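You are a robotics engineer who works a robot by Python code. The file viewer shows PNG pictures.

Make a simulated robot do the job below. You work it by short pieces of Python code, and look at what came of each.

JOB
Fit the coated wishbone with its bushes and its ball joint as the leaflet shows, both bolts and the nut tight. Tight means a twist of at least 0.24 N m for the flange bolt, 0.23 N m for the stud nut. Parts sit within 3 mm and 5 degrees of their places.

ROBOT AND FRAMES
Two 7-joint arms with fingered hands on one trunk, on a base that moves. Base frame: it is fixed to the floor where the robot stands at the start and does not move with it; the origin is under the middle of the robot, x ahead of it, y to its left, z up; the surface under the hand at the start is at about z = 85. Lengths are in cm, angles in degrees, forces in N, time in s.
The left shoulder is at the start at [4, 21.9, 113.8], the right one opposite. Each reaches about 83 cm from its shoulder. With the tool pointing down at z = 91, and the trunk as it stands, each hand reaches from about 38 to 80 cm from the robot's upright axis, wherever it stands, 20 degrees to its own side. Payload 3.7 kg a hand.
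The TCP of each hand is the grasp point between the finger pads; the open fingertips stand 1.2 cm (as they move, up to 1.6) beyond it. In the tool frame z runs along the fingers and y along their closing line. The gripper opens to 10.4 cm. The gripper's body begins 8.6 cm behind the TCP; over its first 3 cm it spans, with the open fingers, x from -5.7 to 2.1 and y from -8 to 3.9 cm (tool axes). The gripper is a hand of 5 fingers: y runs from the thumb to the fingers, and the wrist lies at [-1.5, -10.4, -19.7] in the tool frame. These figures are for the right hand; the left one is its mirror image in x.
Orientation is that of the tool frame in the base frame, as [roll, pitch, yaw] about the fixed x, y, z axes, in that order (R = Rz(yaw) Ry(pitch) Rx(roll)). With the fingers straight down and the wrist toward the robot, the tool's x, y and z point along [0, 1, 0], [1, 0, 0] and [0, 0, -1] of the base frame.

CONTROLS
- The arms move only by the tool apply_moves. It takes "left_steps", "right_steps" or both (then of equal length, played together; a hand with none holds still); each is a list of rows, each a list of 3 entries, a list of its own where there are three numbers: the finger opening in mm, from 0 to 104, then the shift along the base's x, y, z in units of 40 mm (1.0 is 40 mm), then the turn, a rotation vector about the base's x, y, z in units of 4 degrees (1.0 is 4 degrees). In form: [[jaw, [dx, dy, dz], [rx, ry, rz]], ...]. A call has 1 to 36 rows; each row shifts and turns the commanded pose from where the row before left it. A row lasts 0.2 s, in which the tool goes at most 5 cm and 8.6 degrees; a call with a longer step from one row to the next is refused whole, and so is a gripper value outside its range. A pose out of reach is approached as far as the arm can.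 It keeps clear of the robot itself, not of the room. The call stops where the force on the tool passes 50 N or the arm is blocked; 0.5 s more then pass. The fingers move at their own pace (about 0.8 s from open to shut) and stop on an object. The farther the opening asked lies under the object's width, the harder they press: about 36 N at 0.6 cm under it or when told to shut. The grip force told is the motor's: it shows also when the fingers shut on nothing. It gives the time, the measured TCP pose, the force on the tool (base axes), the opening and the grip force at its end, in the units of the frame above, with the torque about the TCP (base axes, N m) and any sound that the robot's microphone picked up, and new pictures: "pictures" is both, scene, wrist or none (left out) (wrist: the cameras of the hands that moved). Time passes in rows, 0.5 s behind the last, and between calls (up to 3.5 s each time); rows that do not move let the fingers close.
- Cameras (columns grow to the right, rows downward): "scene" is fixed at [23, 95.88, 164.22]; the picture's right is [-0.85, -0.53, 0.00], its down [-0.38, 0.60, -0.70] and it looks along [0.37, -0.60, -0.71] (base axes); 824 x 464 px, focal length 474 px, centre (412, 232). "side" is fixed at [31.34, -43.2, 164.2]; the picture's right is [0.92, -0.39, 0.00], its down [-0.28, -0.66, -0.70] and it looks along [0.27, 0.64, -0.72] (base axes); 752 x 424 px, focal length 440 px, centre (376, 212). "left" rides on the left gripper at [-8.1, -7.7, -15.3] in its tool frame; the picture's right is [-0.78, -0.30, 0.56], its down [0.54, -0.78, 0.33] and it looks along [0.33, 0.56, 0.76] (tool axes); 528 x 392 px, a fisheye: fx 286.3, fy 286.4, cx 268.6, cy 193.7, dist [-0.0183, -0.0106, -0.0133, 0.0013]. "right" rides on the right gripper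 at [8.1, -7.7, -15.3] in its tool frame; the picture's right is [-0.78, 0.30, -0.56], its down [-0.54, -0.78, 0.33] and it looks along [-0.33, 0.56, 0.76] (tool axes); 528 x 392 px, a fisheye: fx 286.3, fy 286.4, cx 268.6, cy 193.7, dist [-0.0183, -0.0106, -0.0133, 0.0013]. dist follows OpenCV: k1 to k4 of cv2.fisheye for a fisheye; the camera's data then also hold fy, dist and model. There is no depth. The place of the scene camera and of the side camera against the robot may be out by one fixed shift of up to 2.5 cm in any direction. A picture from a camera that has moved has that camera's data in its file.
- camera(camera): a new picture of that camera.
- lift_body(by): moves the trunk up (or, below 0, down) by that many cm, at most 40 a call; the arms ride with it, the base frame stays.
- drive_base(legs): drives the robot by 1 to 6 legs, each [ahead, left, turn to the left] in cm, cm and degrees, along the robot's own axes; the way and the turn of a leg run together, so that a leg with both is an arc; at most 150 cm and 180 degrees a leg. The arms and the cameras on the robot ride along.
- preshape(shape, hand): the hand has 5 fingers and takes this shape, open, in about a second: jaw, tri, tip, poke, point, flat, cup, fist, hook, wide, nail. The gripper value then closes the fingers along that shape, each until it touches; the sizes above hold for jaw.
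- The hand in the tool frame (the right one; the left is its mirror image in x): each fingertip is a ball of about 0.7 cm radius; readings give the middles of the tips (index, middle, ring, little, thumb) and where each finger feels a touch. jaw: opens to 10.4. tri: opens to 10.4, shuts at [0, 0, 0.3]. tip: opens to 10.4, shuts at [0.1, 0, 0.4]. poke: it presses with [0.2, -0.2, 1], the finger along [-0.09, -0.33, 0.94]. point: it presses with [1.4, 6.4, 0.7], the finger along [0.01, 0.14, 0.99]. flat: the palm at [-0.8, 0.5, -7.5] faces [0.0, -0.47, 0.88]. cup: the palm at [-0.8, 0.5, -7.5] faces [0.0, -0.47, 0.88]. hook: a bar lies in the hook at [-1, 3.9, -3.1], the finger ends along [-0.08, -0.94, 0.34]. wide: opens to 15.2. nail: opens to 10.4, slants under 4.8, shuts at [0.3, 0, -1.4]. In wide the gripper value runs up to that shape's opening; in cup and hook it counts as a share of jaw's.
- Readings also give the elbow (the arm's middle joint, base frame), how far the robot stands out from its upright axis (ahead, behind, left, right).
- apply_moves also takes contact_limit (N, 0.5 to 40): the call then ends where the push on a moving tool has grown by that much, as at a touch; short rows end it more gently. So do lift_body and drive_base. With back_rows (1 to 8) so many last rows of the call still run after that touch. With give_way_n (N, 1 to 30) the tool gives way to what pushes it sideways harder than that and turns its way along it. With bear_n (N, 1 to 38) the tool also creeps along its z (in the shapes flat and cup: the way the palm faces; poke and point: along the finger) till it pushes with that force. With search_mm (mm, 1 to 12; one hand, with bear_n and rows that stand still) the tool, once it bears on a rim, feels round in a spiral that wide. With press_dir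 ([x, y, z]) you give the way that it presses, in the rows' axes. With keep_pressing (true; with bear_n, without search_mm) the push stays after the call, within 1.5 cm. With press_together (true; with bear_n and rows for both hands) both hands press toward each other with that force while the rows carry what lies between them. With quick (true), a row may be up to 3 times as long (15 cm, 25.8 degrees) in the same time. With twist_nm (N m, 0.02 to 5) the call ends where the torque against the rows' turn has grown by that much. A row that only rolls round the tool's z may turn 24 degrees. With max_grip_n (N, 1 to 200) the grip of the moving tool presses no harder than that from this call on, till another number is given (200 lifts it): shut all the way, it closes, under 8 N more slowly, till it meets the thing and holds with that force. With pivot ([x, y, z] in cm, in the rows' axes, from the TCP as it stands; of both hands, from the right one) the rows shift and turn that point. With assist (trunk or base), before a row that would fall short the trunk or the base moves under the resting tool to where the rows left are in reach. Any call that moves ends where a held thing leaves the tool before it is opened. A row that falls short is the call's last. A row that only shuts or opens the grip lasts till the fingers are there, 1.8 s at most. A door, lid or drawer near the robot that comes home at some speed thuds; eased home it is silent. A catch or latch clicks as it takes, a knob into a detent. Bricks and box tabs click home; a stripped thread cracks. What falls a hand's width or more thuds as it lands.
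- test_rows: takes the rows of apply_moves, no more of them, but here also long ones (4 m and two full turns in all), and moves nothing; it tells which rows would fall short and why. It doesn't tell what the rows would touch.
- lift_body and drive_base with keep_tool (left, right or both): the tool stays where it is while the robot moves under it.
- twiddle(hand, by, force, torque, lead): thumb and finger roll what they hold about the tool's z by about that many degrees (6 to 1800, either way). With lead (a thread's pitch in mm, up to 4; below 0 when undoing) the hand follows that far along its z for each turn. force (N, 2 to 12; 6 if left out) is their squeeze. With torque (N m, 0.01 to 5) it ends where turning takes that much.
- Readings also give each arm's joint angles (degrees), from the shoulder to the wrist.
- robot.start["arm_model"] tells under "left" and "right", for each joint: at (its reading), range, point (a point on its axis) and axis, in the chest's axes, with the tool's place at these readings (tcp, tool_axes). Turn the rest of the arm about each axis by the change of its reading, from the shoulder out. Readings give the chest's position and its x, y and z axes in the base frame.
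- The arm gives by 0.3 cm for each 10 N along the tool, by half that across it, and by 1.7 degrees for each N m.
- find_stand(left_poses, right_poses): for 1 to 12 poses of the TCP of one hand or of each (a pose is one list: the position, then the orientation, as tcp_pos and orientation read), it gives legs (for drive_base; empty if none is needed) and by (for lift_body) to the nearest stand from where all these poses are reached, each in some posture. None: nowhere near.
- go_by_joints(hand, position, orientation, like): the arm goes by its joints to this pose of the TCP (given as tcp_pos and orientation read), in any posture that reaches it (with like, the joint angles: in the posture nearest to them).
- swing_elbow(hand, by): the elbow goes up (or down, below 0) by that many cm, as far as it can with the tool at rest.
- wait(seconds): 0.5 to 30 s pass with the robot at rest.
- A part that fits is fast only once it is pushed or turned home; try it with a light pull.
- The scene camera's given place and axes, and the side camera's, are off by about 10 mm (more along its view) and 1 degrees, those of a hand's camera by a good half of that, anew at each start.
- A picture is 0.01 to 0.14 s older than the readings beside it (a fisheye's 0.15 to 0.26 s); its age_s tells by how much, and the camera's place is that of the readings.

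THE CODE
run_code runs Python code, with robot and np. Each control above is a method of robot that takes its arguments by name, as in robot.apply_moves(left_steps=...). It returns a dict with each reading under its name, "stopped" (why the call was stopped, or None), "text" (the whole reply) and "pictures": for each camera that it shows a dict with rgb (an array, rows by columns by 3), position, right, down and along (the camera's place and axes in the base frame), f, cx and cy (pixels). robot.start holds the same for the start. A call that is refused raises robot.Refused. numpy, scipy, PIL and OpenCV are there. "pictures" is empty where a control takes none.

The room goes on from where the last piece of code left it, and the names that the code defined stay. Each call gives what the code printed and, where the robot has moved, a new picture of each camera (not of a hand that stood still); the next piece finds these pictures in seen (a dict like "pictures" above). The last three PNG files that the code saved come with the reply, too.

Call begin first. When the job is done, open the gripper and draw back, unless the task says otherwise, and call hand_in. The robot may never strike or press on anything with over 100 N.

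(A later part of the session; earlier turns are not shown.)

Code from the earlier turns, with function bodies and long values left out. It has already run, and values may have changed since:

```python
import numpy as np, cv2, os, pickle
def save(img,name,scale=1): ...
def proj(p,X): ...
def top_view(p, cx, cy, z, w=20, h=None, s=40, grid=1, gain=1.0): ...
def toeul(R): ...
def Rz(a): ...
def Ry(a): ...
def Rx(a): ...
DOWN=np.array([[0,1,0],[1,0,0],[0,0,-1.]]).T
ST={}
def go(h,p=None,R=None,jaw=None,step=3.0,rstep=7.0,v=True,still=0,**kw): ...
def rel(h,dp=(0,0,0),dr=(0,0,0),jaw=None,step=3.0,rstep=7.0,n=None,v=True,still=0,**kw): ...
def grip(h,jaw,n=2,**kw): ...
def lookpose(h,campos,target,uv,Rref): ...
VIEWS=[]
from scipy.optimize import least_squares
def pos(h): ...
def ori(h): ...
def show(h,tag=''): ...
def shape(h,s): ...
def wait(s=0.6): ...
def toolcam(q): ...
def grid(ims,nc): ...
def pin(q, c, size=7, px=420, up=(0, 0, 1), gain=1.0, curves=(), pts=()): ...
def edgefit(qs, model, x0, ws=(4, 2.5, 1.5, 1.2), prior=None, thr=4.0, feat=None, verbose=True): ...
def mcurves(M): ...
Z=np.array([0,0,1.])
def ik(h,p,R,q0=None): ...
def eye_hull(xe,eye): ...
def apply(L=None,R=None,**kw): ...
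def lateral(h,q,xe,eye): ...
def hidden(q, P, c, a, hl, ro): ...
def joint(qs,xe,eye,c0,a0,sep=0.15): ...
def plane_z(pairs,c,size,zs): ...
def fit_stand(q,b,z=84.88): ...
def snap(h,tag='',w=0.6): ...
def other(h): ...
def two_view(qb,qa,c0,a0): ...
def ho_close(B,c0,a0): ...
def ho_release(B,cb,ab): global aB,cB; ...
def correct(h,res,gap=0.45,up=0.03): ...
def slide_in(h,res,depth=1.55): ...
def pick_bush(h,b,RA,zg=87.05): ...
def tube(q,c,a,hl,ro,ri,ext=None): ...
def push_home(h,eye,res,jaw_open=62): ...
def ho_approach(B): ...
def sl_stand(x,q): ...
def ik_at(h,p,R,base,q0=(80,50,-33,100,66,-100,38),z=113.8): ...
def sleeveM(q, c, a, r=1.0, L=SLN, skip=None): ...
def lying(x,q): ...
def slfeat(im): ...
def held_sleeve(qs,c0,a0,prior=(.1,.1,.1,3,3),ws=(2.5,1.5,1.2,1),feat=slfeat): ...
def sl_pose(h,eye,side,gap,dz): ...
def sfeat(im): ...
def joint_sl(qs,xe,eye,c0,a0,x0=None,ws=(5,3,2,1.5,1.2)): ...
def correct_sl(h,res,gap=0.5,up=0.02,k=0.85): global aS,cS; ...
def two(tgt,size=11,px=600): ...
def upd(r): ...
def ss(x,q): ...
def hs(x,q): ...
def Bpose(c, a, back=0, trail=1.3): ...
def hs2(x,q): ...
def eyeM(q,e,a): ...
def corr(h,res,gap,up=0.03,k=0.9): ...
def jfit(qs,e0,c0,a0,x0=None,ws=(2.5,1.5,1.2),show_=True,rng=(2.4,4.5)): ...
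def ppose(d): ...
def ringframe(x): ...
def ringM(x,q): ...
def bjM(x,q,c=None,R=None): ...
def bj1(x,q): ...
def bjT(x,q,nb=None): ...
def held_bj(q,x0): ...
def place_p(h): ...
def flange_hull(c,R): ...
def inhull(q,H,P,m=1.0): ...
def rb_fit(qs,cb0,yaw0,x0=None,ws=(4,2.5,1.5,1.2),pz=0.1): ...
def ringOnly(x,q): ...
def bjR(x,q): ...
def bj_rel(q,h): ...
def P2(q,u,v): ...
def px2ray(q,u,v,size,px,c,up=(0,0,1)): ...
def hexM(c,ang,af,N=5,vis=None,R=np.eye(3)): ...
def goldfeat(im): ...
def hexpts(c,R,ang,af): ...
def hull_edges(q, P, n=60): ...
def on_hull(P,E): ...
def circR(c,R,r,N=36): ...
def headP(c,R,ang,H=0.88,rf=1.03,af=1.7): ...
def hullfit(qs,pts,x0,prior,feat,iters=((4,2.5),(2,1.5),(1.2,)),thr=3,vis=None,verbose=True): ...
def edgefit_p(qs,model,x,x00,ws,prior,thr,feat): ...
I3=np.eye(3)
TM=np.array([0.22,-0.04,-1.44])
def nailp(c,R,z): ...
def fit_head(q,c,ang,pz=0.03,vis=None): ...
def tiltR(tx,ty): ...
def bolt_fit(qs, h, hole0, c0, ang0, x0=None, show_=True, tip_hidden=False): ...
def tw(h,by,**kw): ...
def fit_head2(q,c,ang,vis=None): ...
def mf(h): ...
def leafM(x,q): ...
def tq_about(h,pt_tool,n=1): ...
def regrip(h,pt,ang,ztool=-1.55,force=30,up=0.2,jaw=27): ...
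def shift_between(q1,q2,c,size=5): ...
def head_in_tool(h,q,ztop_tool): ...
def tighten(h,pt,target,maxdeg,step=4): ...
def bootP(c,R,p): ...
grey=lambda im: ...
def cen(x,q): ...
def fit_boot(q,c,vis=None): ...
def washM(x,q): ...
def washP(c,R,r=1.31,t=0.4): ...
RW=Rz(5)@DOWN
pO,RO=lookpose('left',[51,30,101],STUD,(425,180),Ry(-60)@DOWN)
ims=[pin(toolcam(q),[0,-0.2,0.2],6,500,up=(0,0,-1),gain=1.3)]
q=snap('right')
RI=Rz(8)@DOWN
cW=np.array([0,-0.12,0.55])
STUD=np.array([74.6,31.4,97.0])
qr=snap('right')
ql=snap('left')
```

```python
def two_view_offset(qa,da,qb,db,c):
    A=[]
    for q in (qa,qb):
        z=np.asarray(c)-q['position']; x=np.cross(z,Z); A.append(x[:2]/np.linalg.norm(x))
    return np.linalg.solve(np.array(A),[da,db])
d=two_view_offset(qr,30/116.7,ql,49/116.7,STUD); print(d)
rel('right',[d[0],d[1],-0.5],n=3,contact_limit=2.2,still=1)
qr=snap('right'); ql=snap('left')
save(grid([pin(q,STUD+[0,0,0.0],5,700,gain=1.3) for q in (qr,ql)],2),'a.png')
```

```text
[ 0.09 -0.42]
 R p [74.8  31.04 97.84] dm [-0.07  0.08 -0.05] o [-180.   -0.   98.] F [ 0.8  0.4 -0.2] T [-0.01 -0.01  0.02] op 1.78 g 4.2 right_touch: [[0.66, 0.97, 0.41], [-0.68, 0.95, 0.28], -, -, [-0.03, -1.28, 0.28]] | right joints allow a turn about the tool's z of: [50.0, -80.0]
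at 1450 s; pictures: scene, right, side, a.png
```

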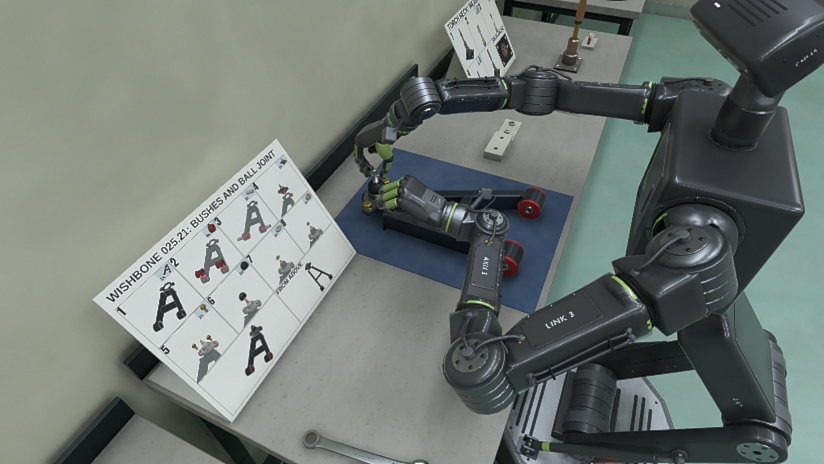

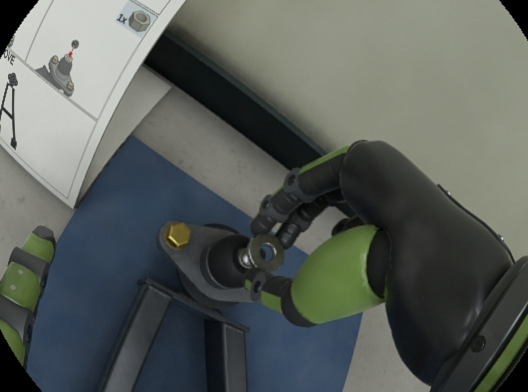

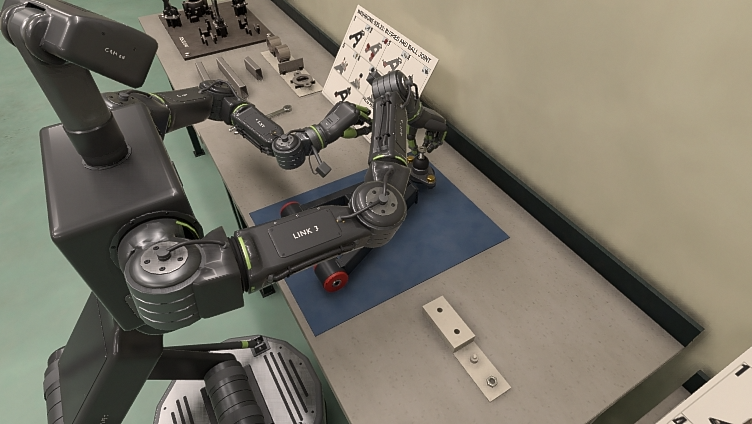

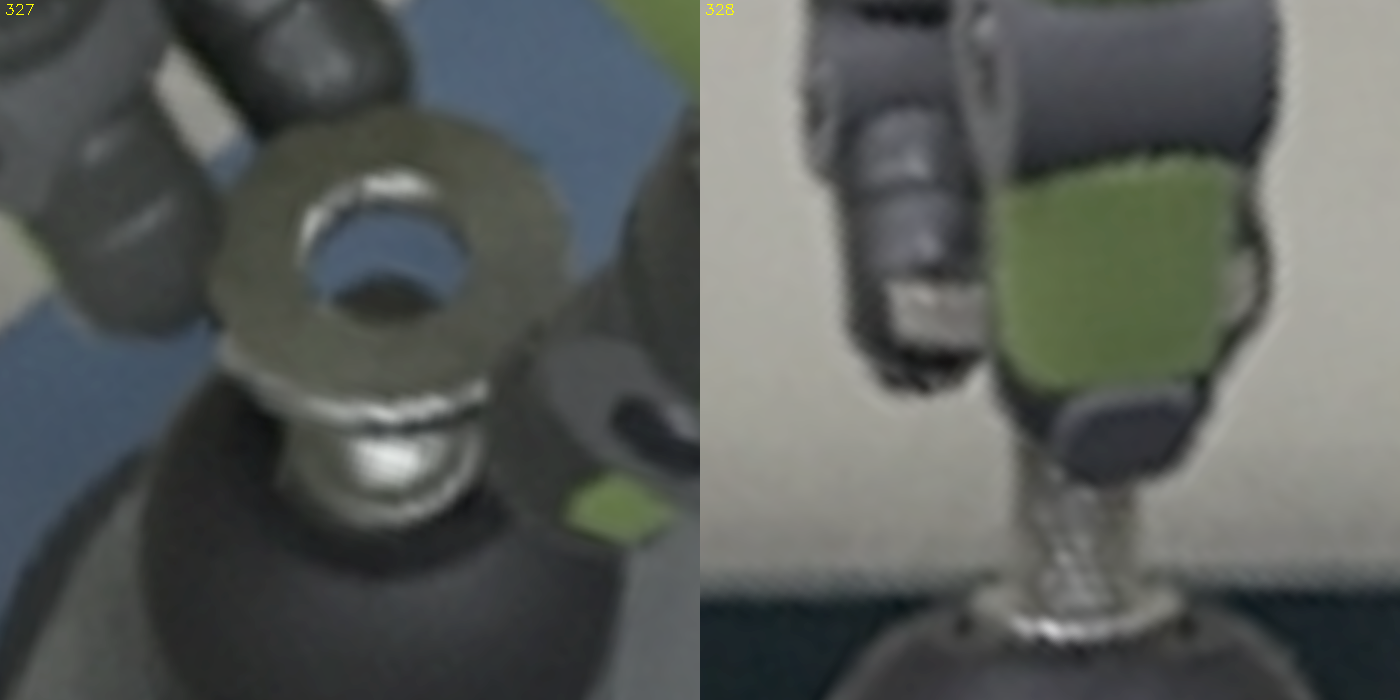

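```python
import inspect
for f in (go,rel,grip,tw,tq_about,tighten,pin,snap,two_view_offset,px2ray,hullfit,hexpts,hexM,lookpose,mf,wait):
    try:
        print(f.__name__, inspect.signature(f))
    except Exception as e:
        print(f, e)
print(pos('right'), toeul(ori('right')), STUD, TM, len(VIEWS))
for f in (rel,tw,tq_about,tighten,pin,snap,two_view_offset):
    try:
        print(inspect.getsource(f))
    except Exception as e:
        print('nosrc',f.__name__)
```

```text
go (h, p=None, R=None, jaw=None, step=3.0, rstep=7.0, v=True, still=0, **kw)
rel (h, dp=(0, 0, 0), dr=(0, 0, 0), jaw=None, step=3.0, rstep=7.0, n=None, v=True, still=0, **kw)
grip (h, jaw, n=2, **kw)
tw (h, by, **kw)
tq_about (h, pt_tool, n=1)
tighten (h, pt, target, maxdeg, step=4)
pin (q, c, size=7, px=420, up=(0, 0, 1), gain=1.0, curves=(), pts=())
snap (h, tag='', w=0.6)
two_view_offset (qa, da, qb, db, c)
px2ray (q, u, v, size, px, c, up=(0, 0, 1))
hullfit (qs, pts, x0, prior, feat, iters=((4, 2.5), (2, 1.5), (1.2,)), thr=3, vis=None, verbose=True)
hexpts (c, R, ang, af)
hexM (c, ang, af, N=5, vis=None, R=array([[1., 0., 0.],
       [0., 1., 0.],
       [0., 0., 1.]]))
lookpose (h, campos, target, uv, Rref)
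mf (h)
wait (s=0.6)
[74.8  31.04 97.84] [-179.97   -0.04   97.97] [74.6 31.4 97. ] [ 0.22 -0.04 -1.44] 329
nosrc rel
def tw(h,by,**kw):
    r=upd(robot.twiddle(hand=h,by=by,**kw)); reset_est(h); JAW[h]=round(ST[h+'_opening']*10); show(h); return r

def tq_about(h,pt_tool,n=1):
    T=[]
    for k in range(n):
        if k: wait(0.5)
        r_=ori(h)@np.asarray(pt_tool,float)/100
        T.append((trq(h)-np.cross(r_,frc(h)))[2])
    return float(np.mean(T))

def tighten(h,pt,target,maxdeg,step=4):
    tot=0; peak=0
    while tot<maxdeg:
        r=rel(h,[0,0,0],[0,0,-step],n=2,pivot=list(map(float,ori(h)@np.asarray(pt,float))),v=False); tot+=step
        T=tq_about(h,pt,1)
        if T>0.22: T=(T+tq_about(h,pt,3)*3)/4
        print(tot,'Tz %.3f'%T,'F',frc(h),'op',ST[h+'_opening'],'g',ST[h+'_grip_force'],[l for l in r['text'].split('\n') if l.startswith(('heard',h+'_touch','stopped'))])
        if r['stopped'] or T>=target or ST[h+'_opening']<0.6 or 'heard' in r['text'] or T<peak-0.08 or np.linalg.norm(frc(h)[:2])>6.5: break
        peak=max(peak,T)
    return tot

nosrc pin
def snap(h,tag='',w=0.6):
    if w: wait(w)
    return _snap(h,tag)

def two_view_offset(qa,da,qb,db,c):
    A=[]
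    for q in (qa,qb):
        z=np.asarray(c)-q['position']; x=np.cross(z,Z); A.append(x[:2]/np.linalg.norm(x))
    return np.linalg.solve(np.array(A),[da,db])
at 1450 s; pictures: none, as the robot has not moved
```

```python
h='right'
r=rel(h,[0,0,-0.8],n=4,contact_limit=2)
print(r['text'][:900])
qa=snap('right'); qb=snap('left',w=0)
c=np.array([74.6,31.4,96.5])
a=pin(qa,c,size=8,px=600); b=pin(qb,c,size=8,px=600)
save(np.hstack([np.asarray(a),np.asarray(b)]),'w1.png')
```

```text
R p [74.79 31.07 97.02] dm [-0.08  0.14 -0.12] o [-180.    -0.1   98. ] F [-0.3  1.1 -0.5] T [-0.01 -0.02  0.01] op 1.66 g 3.7 right_touch: [[0.66, 1.05, 0.45], [-0.62, 1.06, 0.24], -, -, [0.03, -1.21, 0.21]] | right joints allow a turn about the tool's z of: [50.0, -80.0]
time_s: 1451.5
left_tcp_pos: [65.99, 41.18, 100.55]
left_orientation: [120.1, -1.9, 101.7]
left_ft_force: [-0.1, -0.6, 0.5]
left_ft_torque: [0.02, 0.01, -0.01]
left_opening: 0.0
left_grip_force: 2.6
left_shape: tip
left_fingertips: [[-0.2, 0.13, 0.39], [0.97, -0.33, -5.24], [2.48, -0.57, -6.13], [3.64, -0.73, -6.64], [0.04, -0.68, 0.27]]
left_joint angles: [60.7, 41.7, -83.3, 120.6, -32.6, -81.4, 89.5]
left_elbow: [31.78, 64.95, 102.76]
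right_tcp_pos: [74.71, 31.21, 96.9]
right_orientation: [-179.9, -0.1, 97.9]
right_ft_force: [-0.3, 1.1, -0.5]
right_ft_torque: [-0.01, -0.02, 0.01]
right_opening: 1.66
right_grip_force: 3.7
right_shape: tri
right_fingertips: [[0.94, 1.27, 0.39], [-0.9, 1.39, 0.28], [-2.54, -0.51, -6.15], [-3.63, -0.52, -6.85], [-0.01, -1.59, 0.11]]
right_touch: [[0.66, 1.05, 0.45], [-0.62, 1.06, 0.24], -, -, [0.03, -1.21, 0.21]]
right_joint angles: [81.4, 3.6, -69.6, 63.2
at 1452 s; pictures: scene, right, side, w1.png
```

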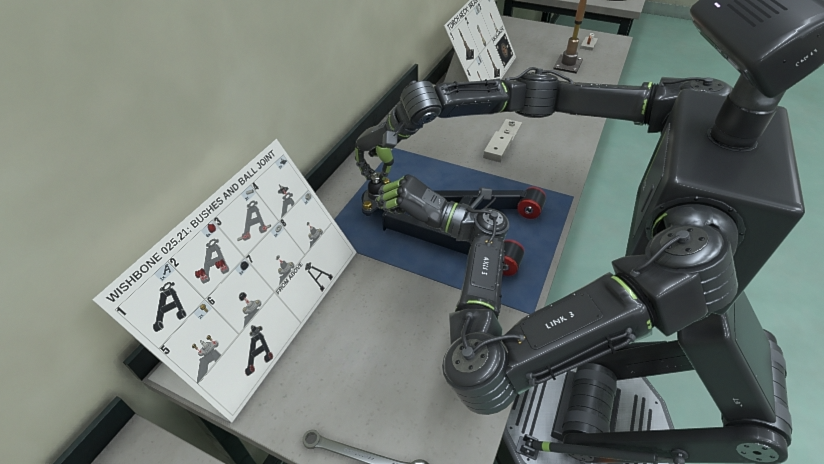

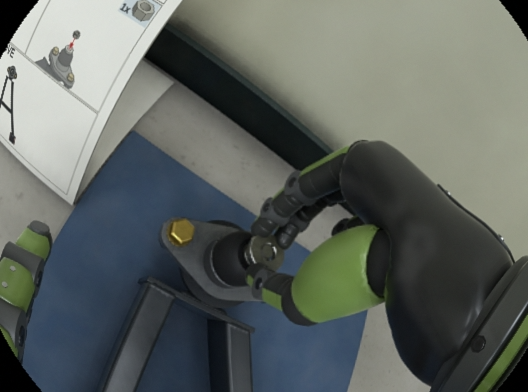

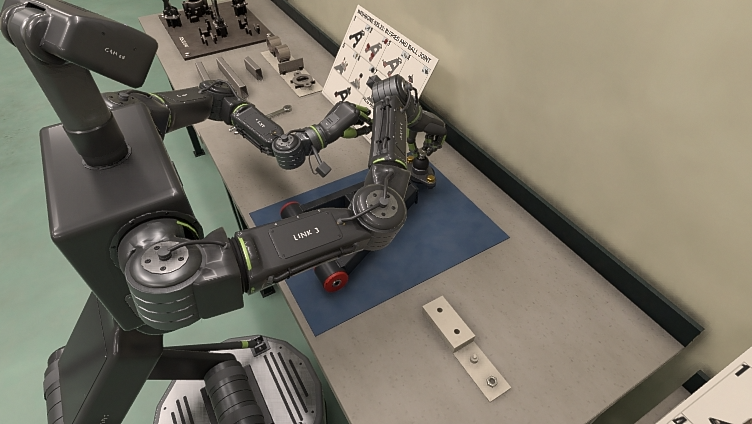

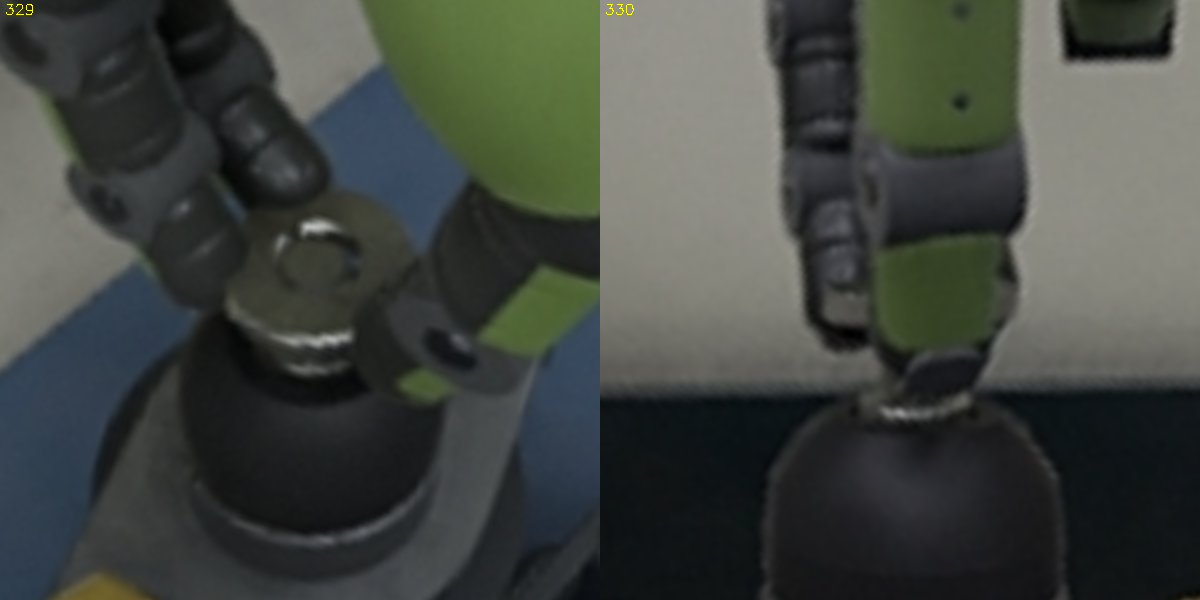

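```python
r=rel(h,[0,0,-1.2],n=8,contact_limit=2)
print(r['stopped'])
qa=snap('right'); qb=snap('left',w=0)
c=np.array([74.6,31.4,96.0])
a=pin(qa,c,size=8,px=600); b=pin(qb,c,size=8,px=600)
save(np.hstack([np.asarray(a),np.asarray(b)]),'w1.png'); show(h)
```

```text
R p [74.79 31.07 96.19] dm [0.07 0.06 0.  ] o [-180.    -0.1   98. ] F [1.2 0.6 1.3] T [-0.01  0.02 -0.02] op 1.47 g 3.5 right_touch: [[0.75, 1.0, 0.39], [-0.45, 1.07, 0.82], -, -, [0.02, -1.2, 0.3]] | right joints allow a turn about the tool's z of: [50.0, -80.0] | stopped in row 8 (right hand): the force on the tool changed by as much as was asked; the commanded pose now lies on the row's line, as far along as the tool got
stopped in row 8 (right hand): the force on the tool changed by as much as was asked; the commanded pose now lies on the row's line, as far along as the tool got
 R p [74.79 31.07 96.19] dm [0.05 0.05 0.01] o [-180.    -0.1   98. ] F [0.1 0.6 2. ] T [ 0.01 -0.04  0.01] op 1.47 g 4.3 left_mean force: [-0.38, 0.09, -0.2] | right_mean force: [0.81, 1.04, 1.21] | right_touch: [[0.77, 1.06, 0.37], [-0.51, 1.12, 0.91], -, -, [0.01, -1.12, 0.31]]
at 1455 s; pictures: scene, right, side, w1.png
```

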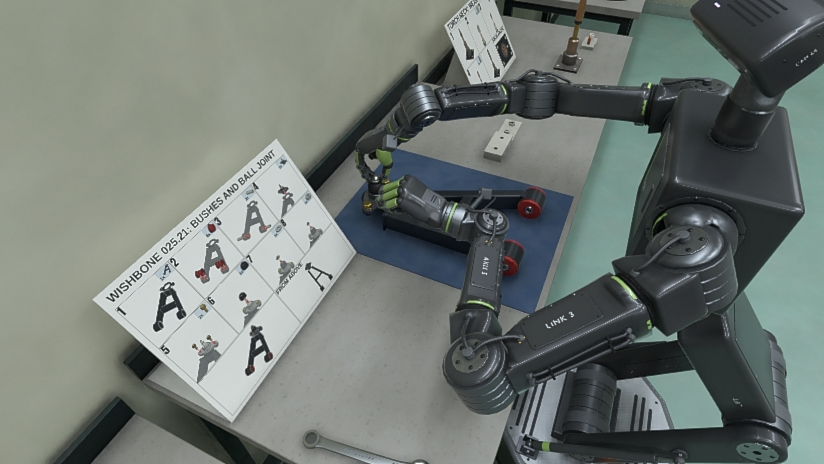

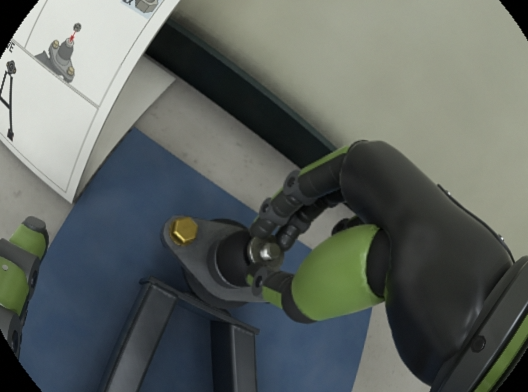

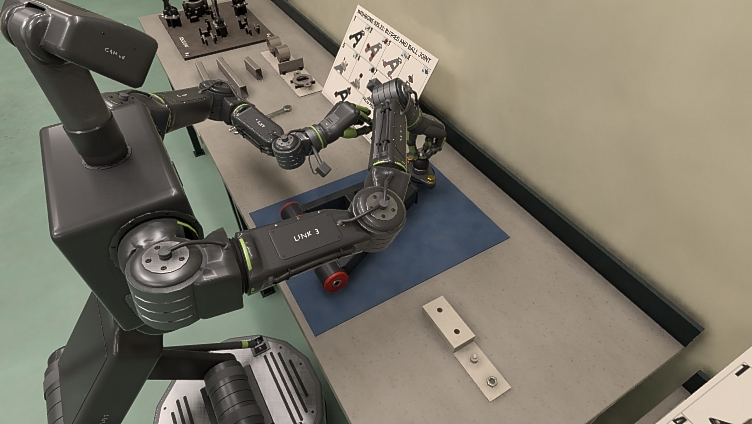

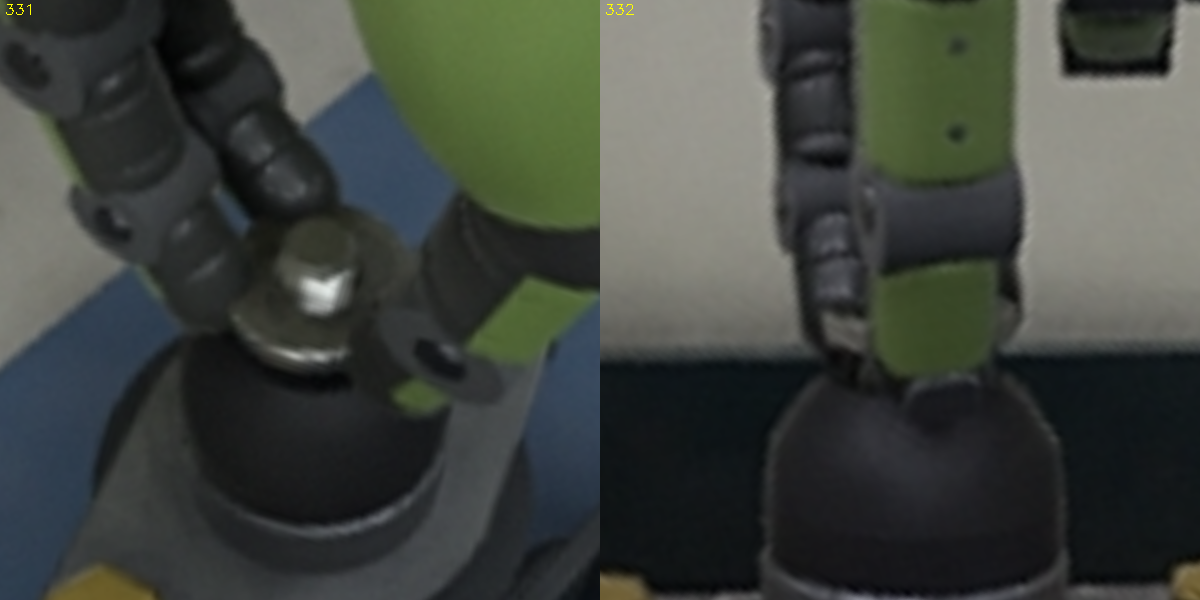

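```python
grip(h,45,n=3)
rel(h,[0,0,3.5],n=4)
qa=snap('right'); qb=snap('left',w=0)
c=np.array([74.6,31.4,96.0])
a=pin(qa,c,size=6,px=600); b=pin(qb,c,size=6,px=600)
save(np.hstack([np.asarray(a),np.asarray(b)]),'w1.png'); show(h)
```

```text
R p [74.79 31.07 96.19] dm [ 0.04  0.02 -0.03] o [-180.    -0.1   98. ] F [ 0.6 -0.2  0.7] T [ 0.   -0.02  0.01] op 4.39 g 0.0 left_mean force: [0.15, -0.09, -0.11] | right_mean force: [0.14, 0.13, 0.36] | right joints allow a turn about the tool's z of: [50.0, -80.0]
 R p [74.75 31.08 99.66] dm [-0.09  0.05 -0.07] o [-179.9   -0.1   97.9] F [-0.6  0.1 -0.2] T [-0.01 -0.02  0.  ] op 4.39 g 0.1 right joints allow a turn about the tool's z of: [50.0, -70.0]
 R p [74.75 31.08 99.66] dm [-0.07  0.05 -0.11] o [-179.9   -0.1   97.9] F [0.4 0.3 0.1] T [ 0.02  0.01 -0.03] op 4.39 g 0.1 left_mean force: [0.12, 0.03, 0.28] | right_mean force: [0.03, -0.18, 0.02]
at 1458 s; pictures: scene, right, side, w1.png
```

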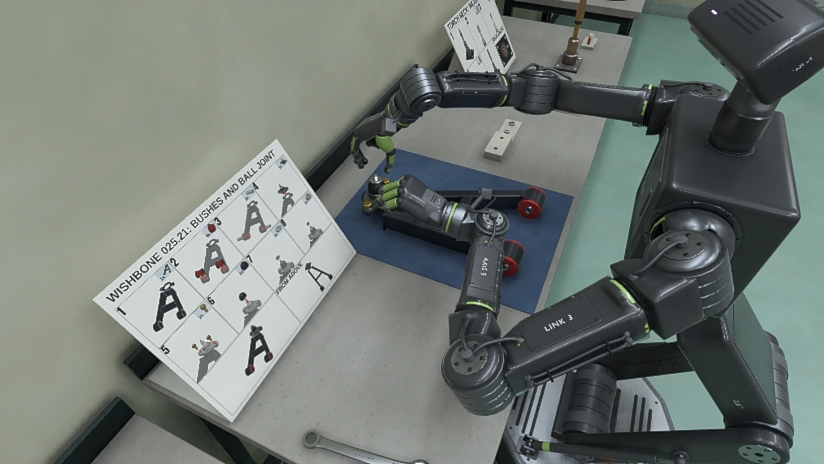

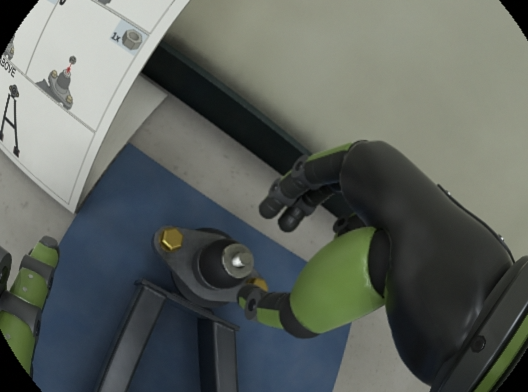

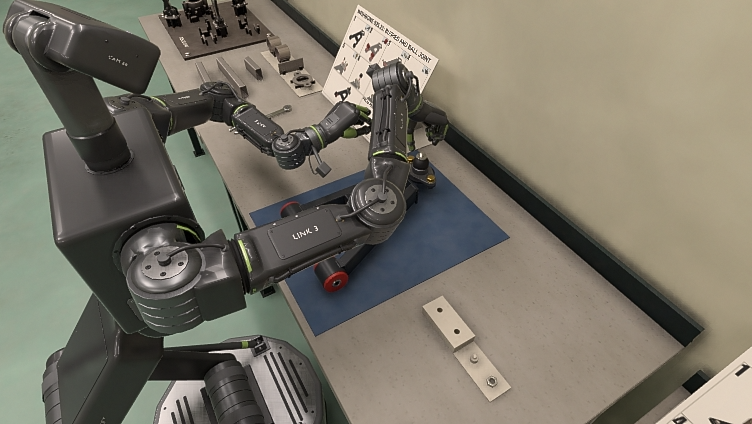

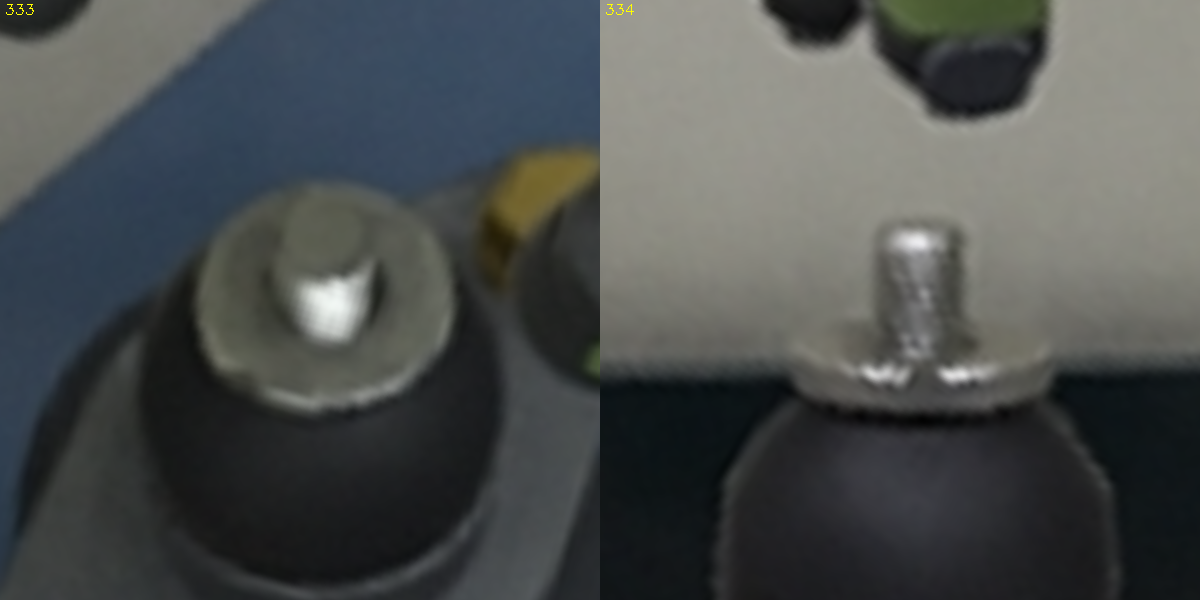

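```python
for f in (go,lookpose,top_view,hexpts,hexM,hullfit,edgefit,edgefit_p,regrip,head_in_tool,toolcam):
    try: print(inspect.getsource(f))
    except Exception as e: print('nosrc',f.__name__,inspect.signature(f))
go(h,[72,26,104],Rz(8)@DOWN)
shape(h,'nail')
go(h,[62.9,-20.7,95],Rz(0)@DOWN,jaw=60)
q=snap('right')
NUT=np.array([62.89,-20.67,85.95])
save(pin(q,NUT,size=8,px=700),'n1.png')
```

```text
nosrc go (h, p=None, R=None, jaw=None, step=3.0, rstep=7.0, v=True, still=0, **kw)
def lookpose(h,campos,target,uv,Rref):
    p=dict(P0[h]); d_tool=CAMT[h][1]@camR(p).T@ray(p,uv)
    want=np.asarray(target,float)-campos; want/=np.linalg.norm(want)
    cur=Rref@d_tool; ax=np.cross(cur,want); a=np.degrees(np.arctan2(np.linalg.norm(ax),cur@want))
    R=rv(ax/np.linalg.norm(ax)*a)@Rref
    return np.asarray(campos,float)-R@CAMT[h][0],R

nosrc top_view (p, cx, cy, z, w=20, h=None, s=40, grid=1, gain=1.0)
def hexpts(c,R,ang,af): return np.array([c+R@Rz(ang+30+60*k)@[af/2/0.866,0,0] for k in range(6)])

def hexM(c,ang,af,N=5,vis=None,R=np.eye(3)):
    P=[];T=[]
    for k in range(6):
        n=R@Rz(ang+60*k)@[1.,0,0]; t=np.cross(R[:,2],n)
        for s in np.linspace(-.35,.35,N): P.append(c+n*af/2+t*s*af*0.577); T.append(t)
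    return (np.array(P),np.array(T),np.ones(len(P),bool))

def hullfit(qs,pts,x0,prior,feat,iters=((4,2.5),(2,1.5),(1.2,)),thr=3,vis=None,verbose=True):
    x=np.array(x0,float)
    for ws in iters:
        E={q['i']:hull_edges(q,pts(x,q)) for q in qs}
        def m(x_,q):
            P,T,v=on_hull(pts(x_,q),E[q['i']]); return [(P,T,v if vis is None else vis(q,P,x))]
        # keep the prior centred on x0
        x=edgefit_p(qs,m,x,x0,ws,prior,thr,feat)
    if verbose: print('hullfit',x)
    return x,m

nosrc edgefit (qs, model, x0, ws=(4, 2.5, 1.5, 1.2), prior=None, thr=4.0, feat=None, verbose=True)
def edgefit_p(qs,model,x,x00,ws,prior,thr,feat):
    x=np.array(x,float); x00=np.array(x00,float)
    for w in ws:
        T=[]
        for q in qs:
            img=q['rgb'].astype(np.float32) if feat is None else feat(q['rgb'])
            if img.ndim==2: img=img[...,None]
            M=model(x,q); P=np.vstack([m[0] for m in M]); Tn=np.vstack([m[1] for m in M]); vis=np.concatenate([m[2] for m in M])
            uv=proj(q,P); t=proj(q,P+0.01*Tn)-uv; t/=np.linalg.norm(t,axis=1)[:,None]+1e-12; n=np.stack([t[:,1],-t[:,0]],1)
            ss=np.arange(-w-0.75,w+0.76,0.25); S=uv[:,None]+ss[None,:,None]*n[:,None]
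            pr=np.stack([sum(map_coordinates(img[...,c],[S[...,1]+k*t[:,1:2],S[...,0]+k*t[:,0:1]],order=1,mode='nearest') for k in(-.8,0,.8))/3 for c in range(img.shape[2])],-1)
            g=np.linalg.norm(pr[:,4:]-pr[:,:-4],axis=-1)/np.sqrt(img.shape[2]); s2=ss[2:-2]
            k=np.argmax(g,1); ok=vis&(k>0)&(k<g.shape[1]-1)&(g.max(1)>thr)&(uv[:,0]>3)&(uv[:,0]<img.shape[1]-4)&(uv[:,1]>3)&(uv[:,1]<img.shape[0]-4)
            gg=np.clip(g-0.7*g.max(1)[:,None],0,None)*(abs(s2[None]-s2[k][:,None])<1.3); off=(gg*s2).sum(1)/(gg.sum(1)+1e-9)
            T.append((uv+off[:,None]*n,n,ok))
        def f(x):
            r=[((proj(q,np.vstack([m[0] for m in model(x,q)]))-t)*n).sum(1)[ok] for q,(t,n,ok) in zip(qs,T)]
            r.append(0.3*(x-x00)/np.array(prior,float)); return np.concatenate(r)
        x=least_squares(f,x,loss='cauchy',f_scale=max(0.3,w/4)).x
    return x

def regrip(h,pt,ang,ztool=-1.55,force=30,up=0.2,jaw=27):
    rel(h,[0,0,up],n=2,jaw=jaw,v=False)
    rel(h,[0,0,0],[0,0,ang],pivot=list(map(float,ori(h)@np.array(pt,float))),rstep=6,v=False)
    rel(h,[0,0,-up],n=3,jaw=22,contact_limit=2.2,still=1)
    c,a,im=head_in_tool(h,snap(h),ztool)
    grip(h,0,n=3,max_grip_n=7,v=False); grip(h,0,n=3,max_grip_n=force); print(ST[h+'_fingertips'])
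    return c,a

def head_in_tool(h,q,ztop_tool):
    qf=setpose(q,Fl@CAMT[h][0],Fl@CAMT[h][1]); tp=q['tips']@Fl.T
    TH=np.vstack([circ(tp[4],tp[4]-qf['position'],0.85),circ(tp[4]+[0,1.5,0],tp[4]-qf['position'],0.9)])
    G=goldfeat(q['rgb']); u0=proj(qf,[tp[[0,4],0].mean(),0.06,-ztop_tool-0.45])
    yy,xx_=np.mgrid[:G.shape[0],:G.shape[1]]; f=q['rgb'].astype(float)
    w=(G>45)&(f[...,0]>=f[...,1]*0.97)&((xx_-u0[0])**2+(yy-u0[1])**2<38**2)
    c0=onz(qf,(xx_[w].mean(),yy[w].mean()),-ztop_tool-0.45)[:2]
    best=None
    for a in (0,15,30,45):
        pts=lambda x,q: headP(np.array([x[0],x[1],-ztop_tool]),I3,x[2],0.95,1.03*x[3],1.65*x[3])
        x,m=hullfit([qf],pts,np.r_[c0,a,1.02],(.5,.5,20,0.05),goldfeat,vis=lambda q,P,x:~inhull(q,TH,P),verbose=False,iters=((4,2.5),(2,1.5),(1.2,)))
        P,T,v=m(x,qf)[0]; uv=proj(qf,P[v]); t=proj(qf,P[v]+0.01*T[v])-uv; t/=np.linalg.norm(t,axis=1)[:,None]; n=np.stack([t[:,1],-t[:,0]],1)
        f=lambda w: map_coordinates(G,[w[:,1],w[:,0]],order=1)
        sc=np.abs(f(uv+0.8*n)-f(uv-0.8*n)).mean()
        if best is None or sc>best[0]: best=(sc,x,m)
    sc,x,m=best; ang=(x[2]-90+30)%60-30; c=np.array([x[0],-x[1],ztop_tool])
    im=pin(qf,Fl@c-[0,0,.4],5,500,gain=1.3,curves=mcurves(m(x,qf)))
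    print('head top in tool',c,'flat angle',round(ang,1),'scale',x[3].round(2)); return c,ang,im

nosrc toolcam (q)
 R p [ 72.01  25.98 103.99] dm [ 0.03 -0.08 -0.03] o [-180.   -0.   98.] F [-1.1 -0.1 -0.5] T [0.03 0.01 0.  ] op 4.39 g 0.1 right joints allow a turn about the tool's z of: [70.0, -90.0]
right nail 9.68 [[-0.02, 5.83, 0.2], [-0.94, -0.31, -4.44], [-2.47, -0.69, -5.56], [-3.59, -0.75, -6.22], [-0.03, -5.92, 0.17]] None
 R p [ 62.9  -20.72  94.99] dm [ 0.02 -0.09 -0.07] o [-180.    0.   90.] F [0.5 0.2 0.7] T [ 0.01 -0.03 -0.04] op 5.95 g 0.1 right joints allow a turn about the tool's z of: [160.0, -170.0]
at 1466 s; pictures: scene, right, side, n1.png
```

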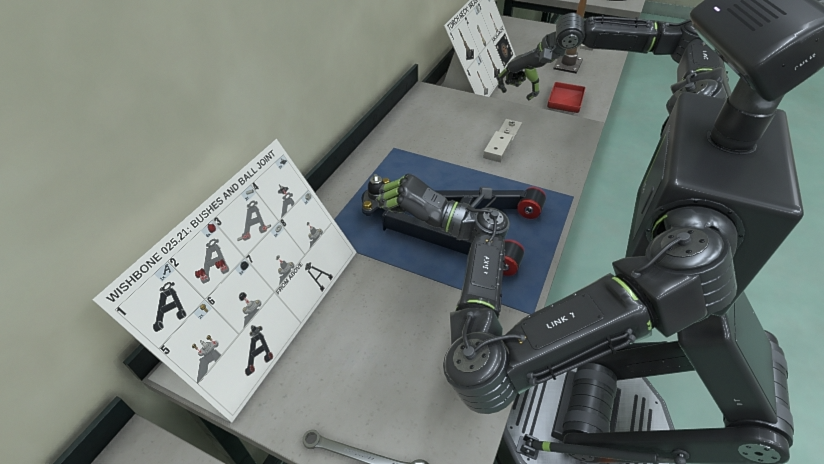

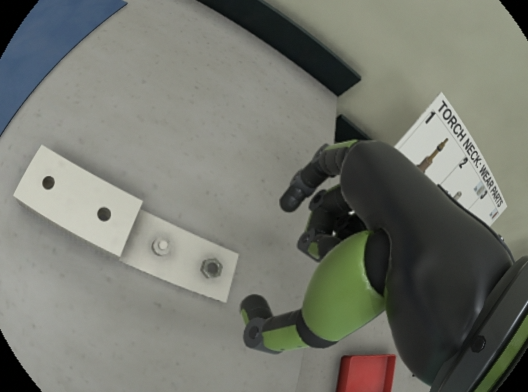

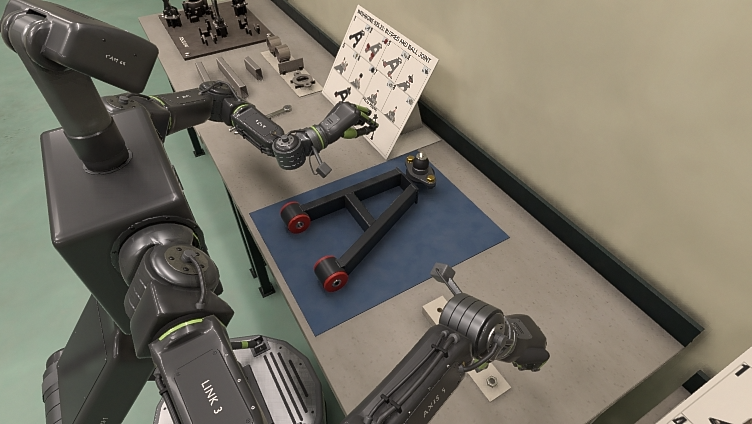

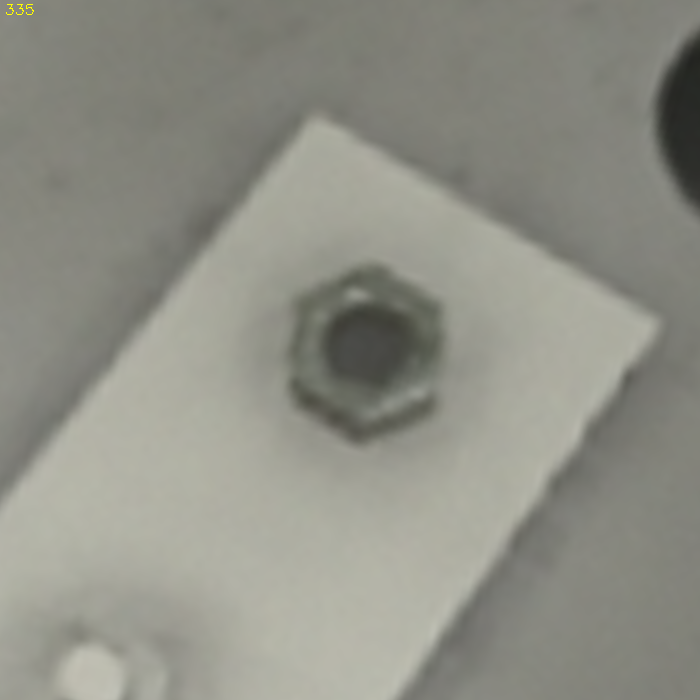

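```python
qs=[q]
for yw in (0,-50,55):
    go(h,[62.9,-20.7,90.5],Rz(yw)@DOWN,jaw=60,v=False); qs.append(snap('right'))
def nutP(c,ang,af,ht,R=np.eye(3)):
    return np.vstack([hexpts(np.asarray(c),R,ang,af),hexpts(np.asarray(c)-R[:,2]*ht,R,ang,af)])
pts=lambda x,q: nutP(x[:3],x[3],x[4],x[5])
res=[]
for a in (0,15,30,45):
    x,m=hullfit(qs,pts,[62.89,-20.67,85.95,a,1.7,0.8],(.5,.5,.5,30,.2,.3),grey)
    res.append((x,m))
x,m=res[0]
save(np.hstack([np.asarray(pin(qq,x[:3]-[0,0,.4],4,450,curves=mcurves(m(x,qq)))) for qq in qs]),'n1.png')
save(np.hstack([np.asarray(pin(qq,x[:3]-[0,0,.4],4,450)) for qq in qs]),'n2.png')
```

```text
hullfit [ 62.87 -20.7   85.62  -8.6    1.57   0.23]
hullfit [ 62.86 -20.71  85.66   6.95   1.49   0.4 ]
hullfit [ 62.89 -20.95  85.75  37.54   1.74   0.83]
hullfit [ 62.86 -20.71  85.6   51.45   1.58   0.19]
at 1475 s; pictures: scene, right, side, n1.png, n2.png
```

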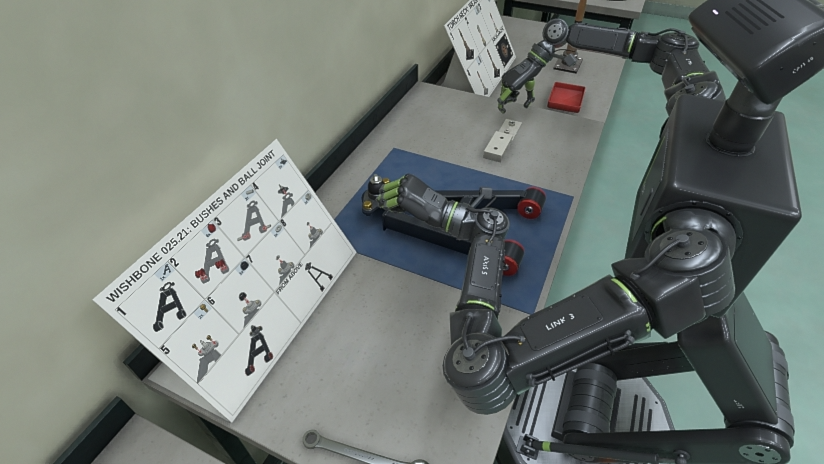

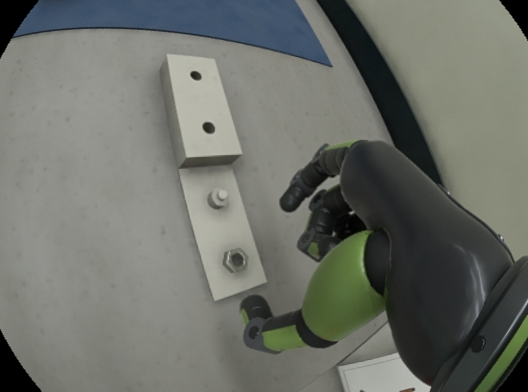

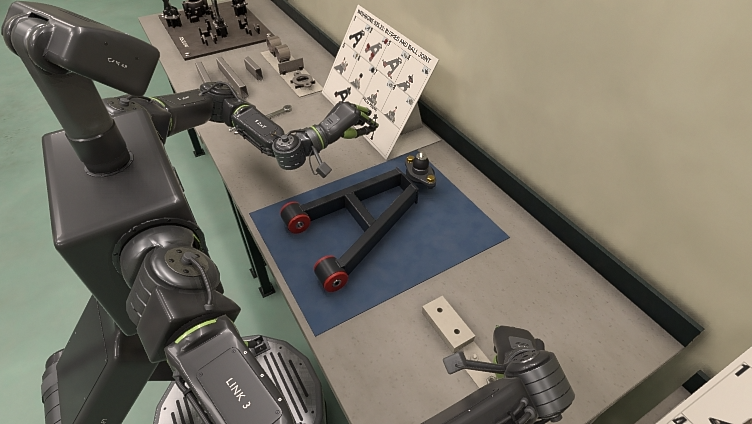

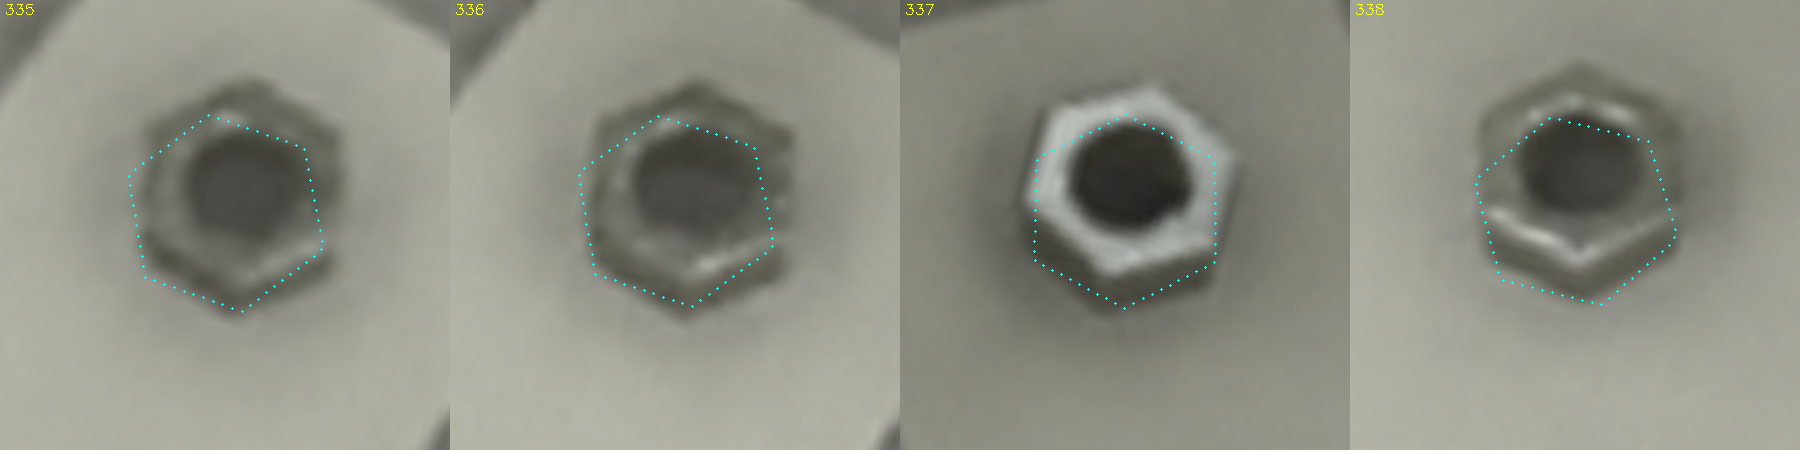

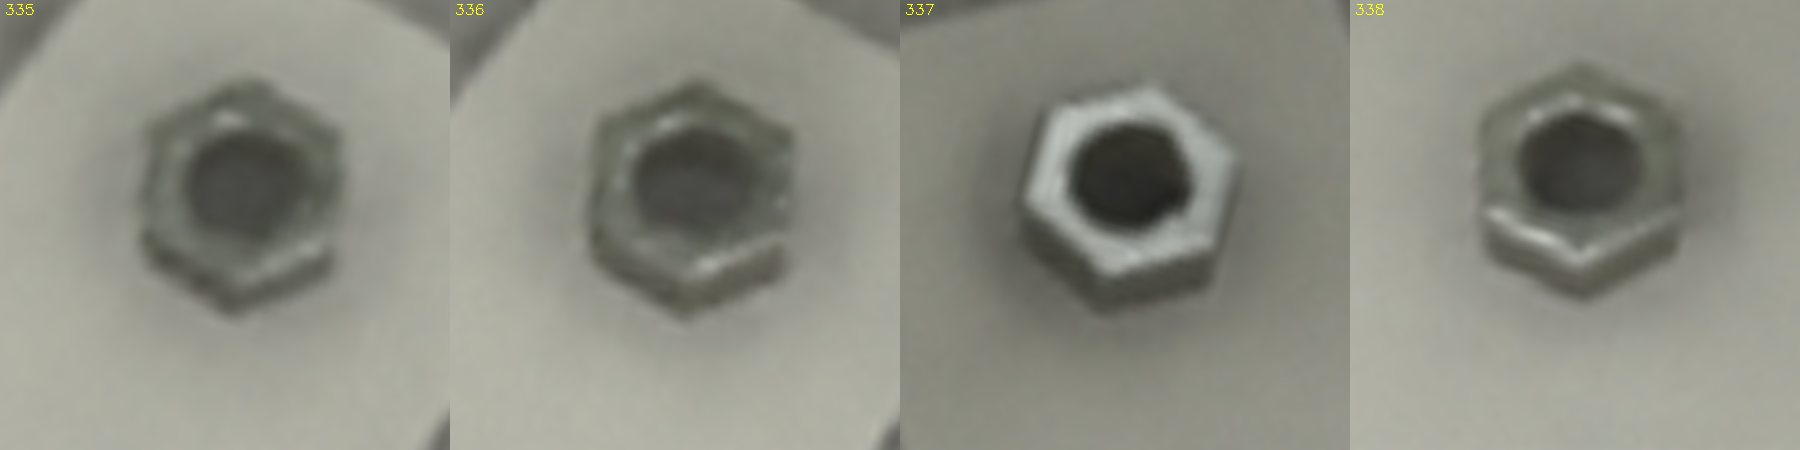

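```python
cc=res[0][0][:3]-[0,0,.4]
obs=[(246,184),(244,181),(230,177),(231,163)]
rays=[px2ray(qq,u,v,4,450,cc) for qq,(u,v) in zip(qs,obs)]
print(rays[0])
def tri_rays(os_,ds):
    A=np.zeros((3,3));b=np.zeros(3)
    for o,d in zip(os_,ds):
        d=d/np.linalg.norm(d); M=np.eye(3)-np.outer(d,d); A+=M; b+=M@o
    p=np.linalg.solve(A,b); return p,[np.linalg.norm(np.cross(p-o,d/np.linalg.norm(d))) for o,d in zip(os_,ds)]
```

```text
[212.4  267.95]
at 1475 s; pictures: none, as the robot has not moved
```

```python
P2=lambda qq,u,v: np.array(px2ray(qq,u,v,4,450,cc))
cen=[P2(qq,*o) for qq,o in zip(qs,obs)]
cor={2:[(155,105),(253,83),(338,158),(314,252),(212,276),(122,202)],3:[(232,60),(336,110),(332,212),(230,262),(133,212),(128,110)],1:[(248,78),(346,132),(335,240),(238,285),(143,222),(152,117)]}
bot={2:(205,318),3:(233,303),1:(236,322)}
def f(x):
    r=[]
    for qq,u in zip(qs,cen): r+=list(2*(proj(qq,x[:3])-u).ravel())
    H=hexpts(x[:3],I3,x[3],x[4])
    for k,L in cor.items():
        U=proj(qs[k],H)
        for o in L:
            u=P2(qs[k],*o); d=U-u; r+=list(d[np.argmin(np.linalg.norm(d,axis=1))])
        U=proj(qs[k],H-[0,0,x[5]]); d=U-P2(qs[k],*bot[k]); r+=list(d[np.argmin(np.linalg.norm(d,axis=1))])
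    return np.array(r)
best=min((least_squares(f,[62.89,-20.67,85.95,a,1.7,.8]) for a in (0,20,40)),key=lambda s:s.cost)
xn=best.x; print(xn,np.sqrt(np.mean(best.fun**2)))
save(np.hstack([np.asarray(pin(qq,cc,4,450,pts=nutP(xn[:3],xn[3],xn[4],xn[5]))) for qq in qs]),'n1.png')
```

```text
[ 62.81 -20.73  86.19  38.02   1.7    0.77] 1.3524261913183626
at 1475 s; pictures: n1.png
```

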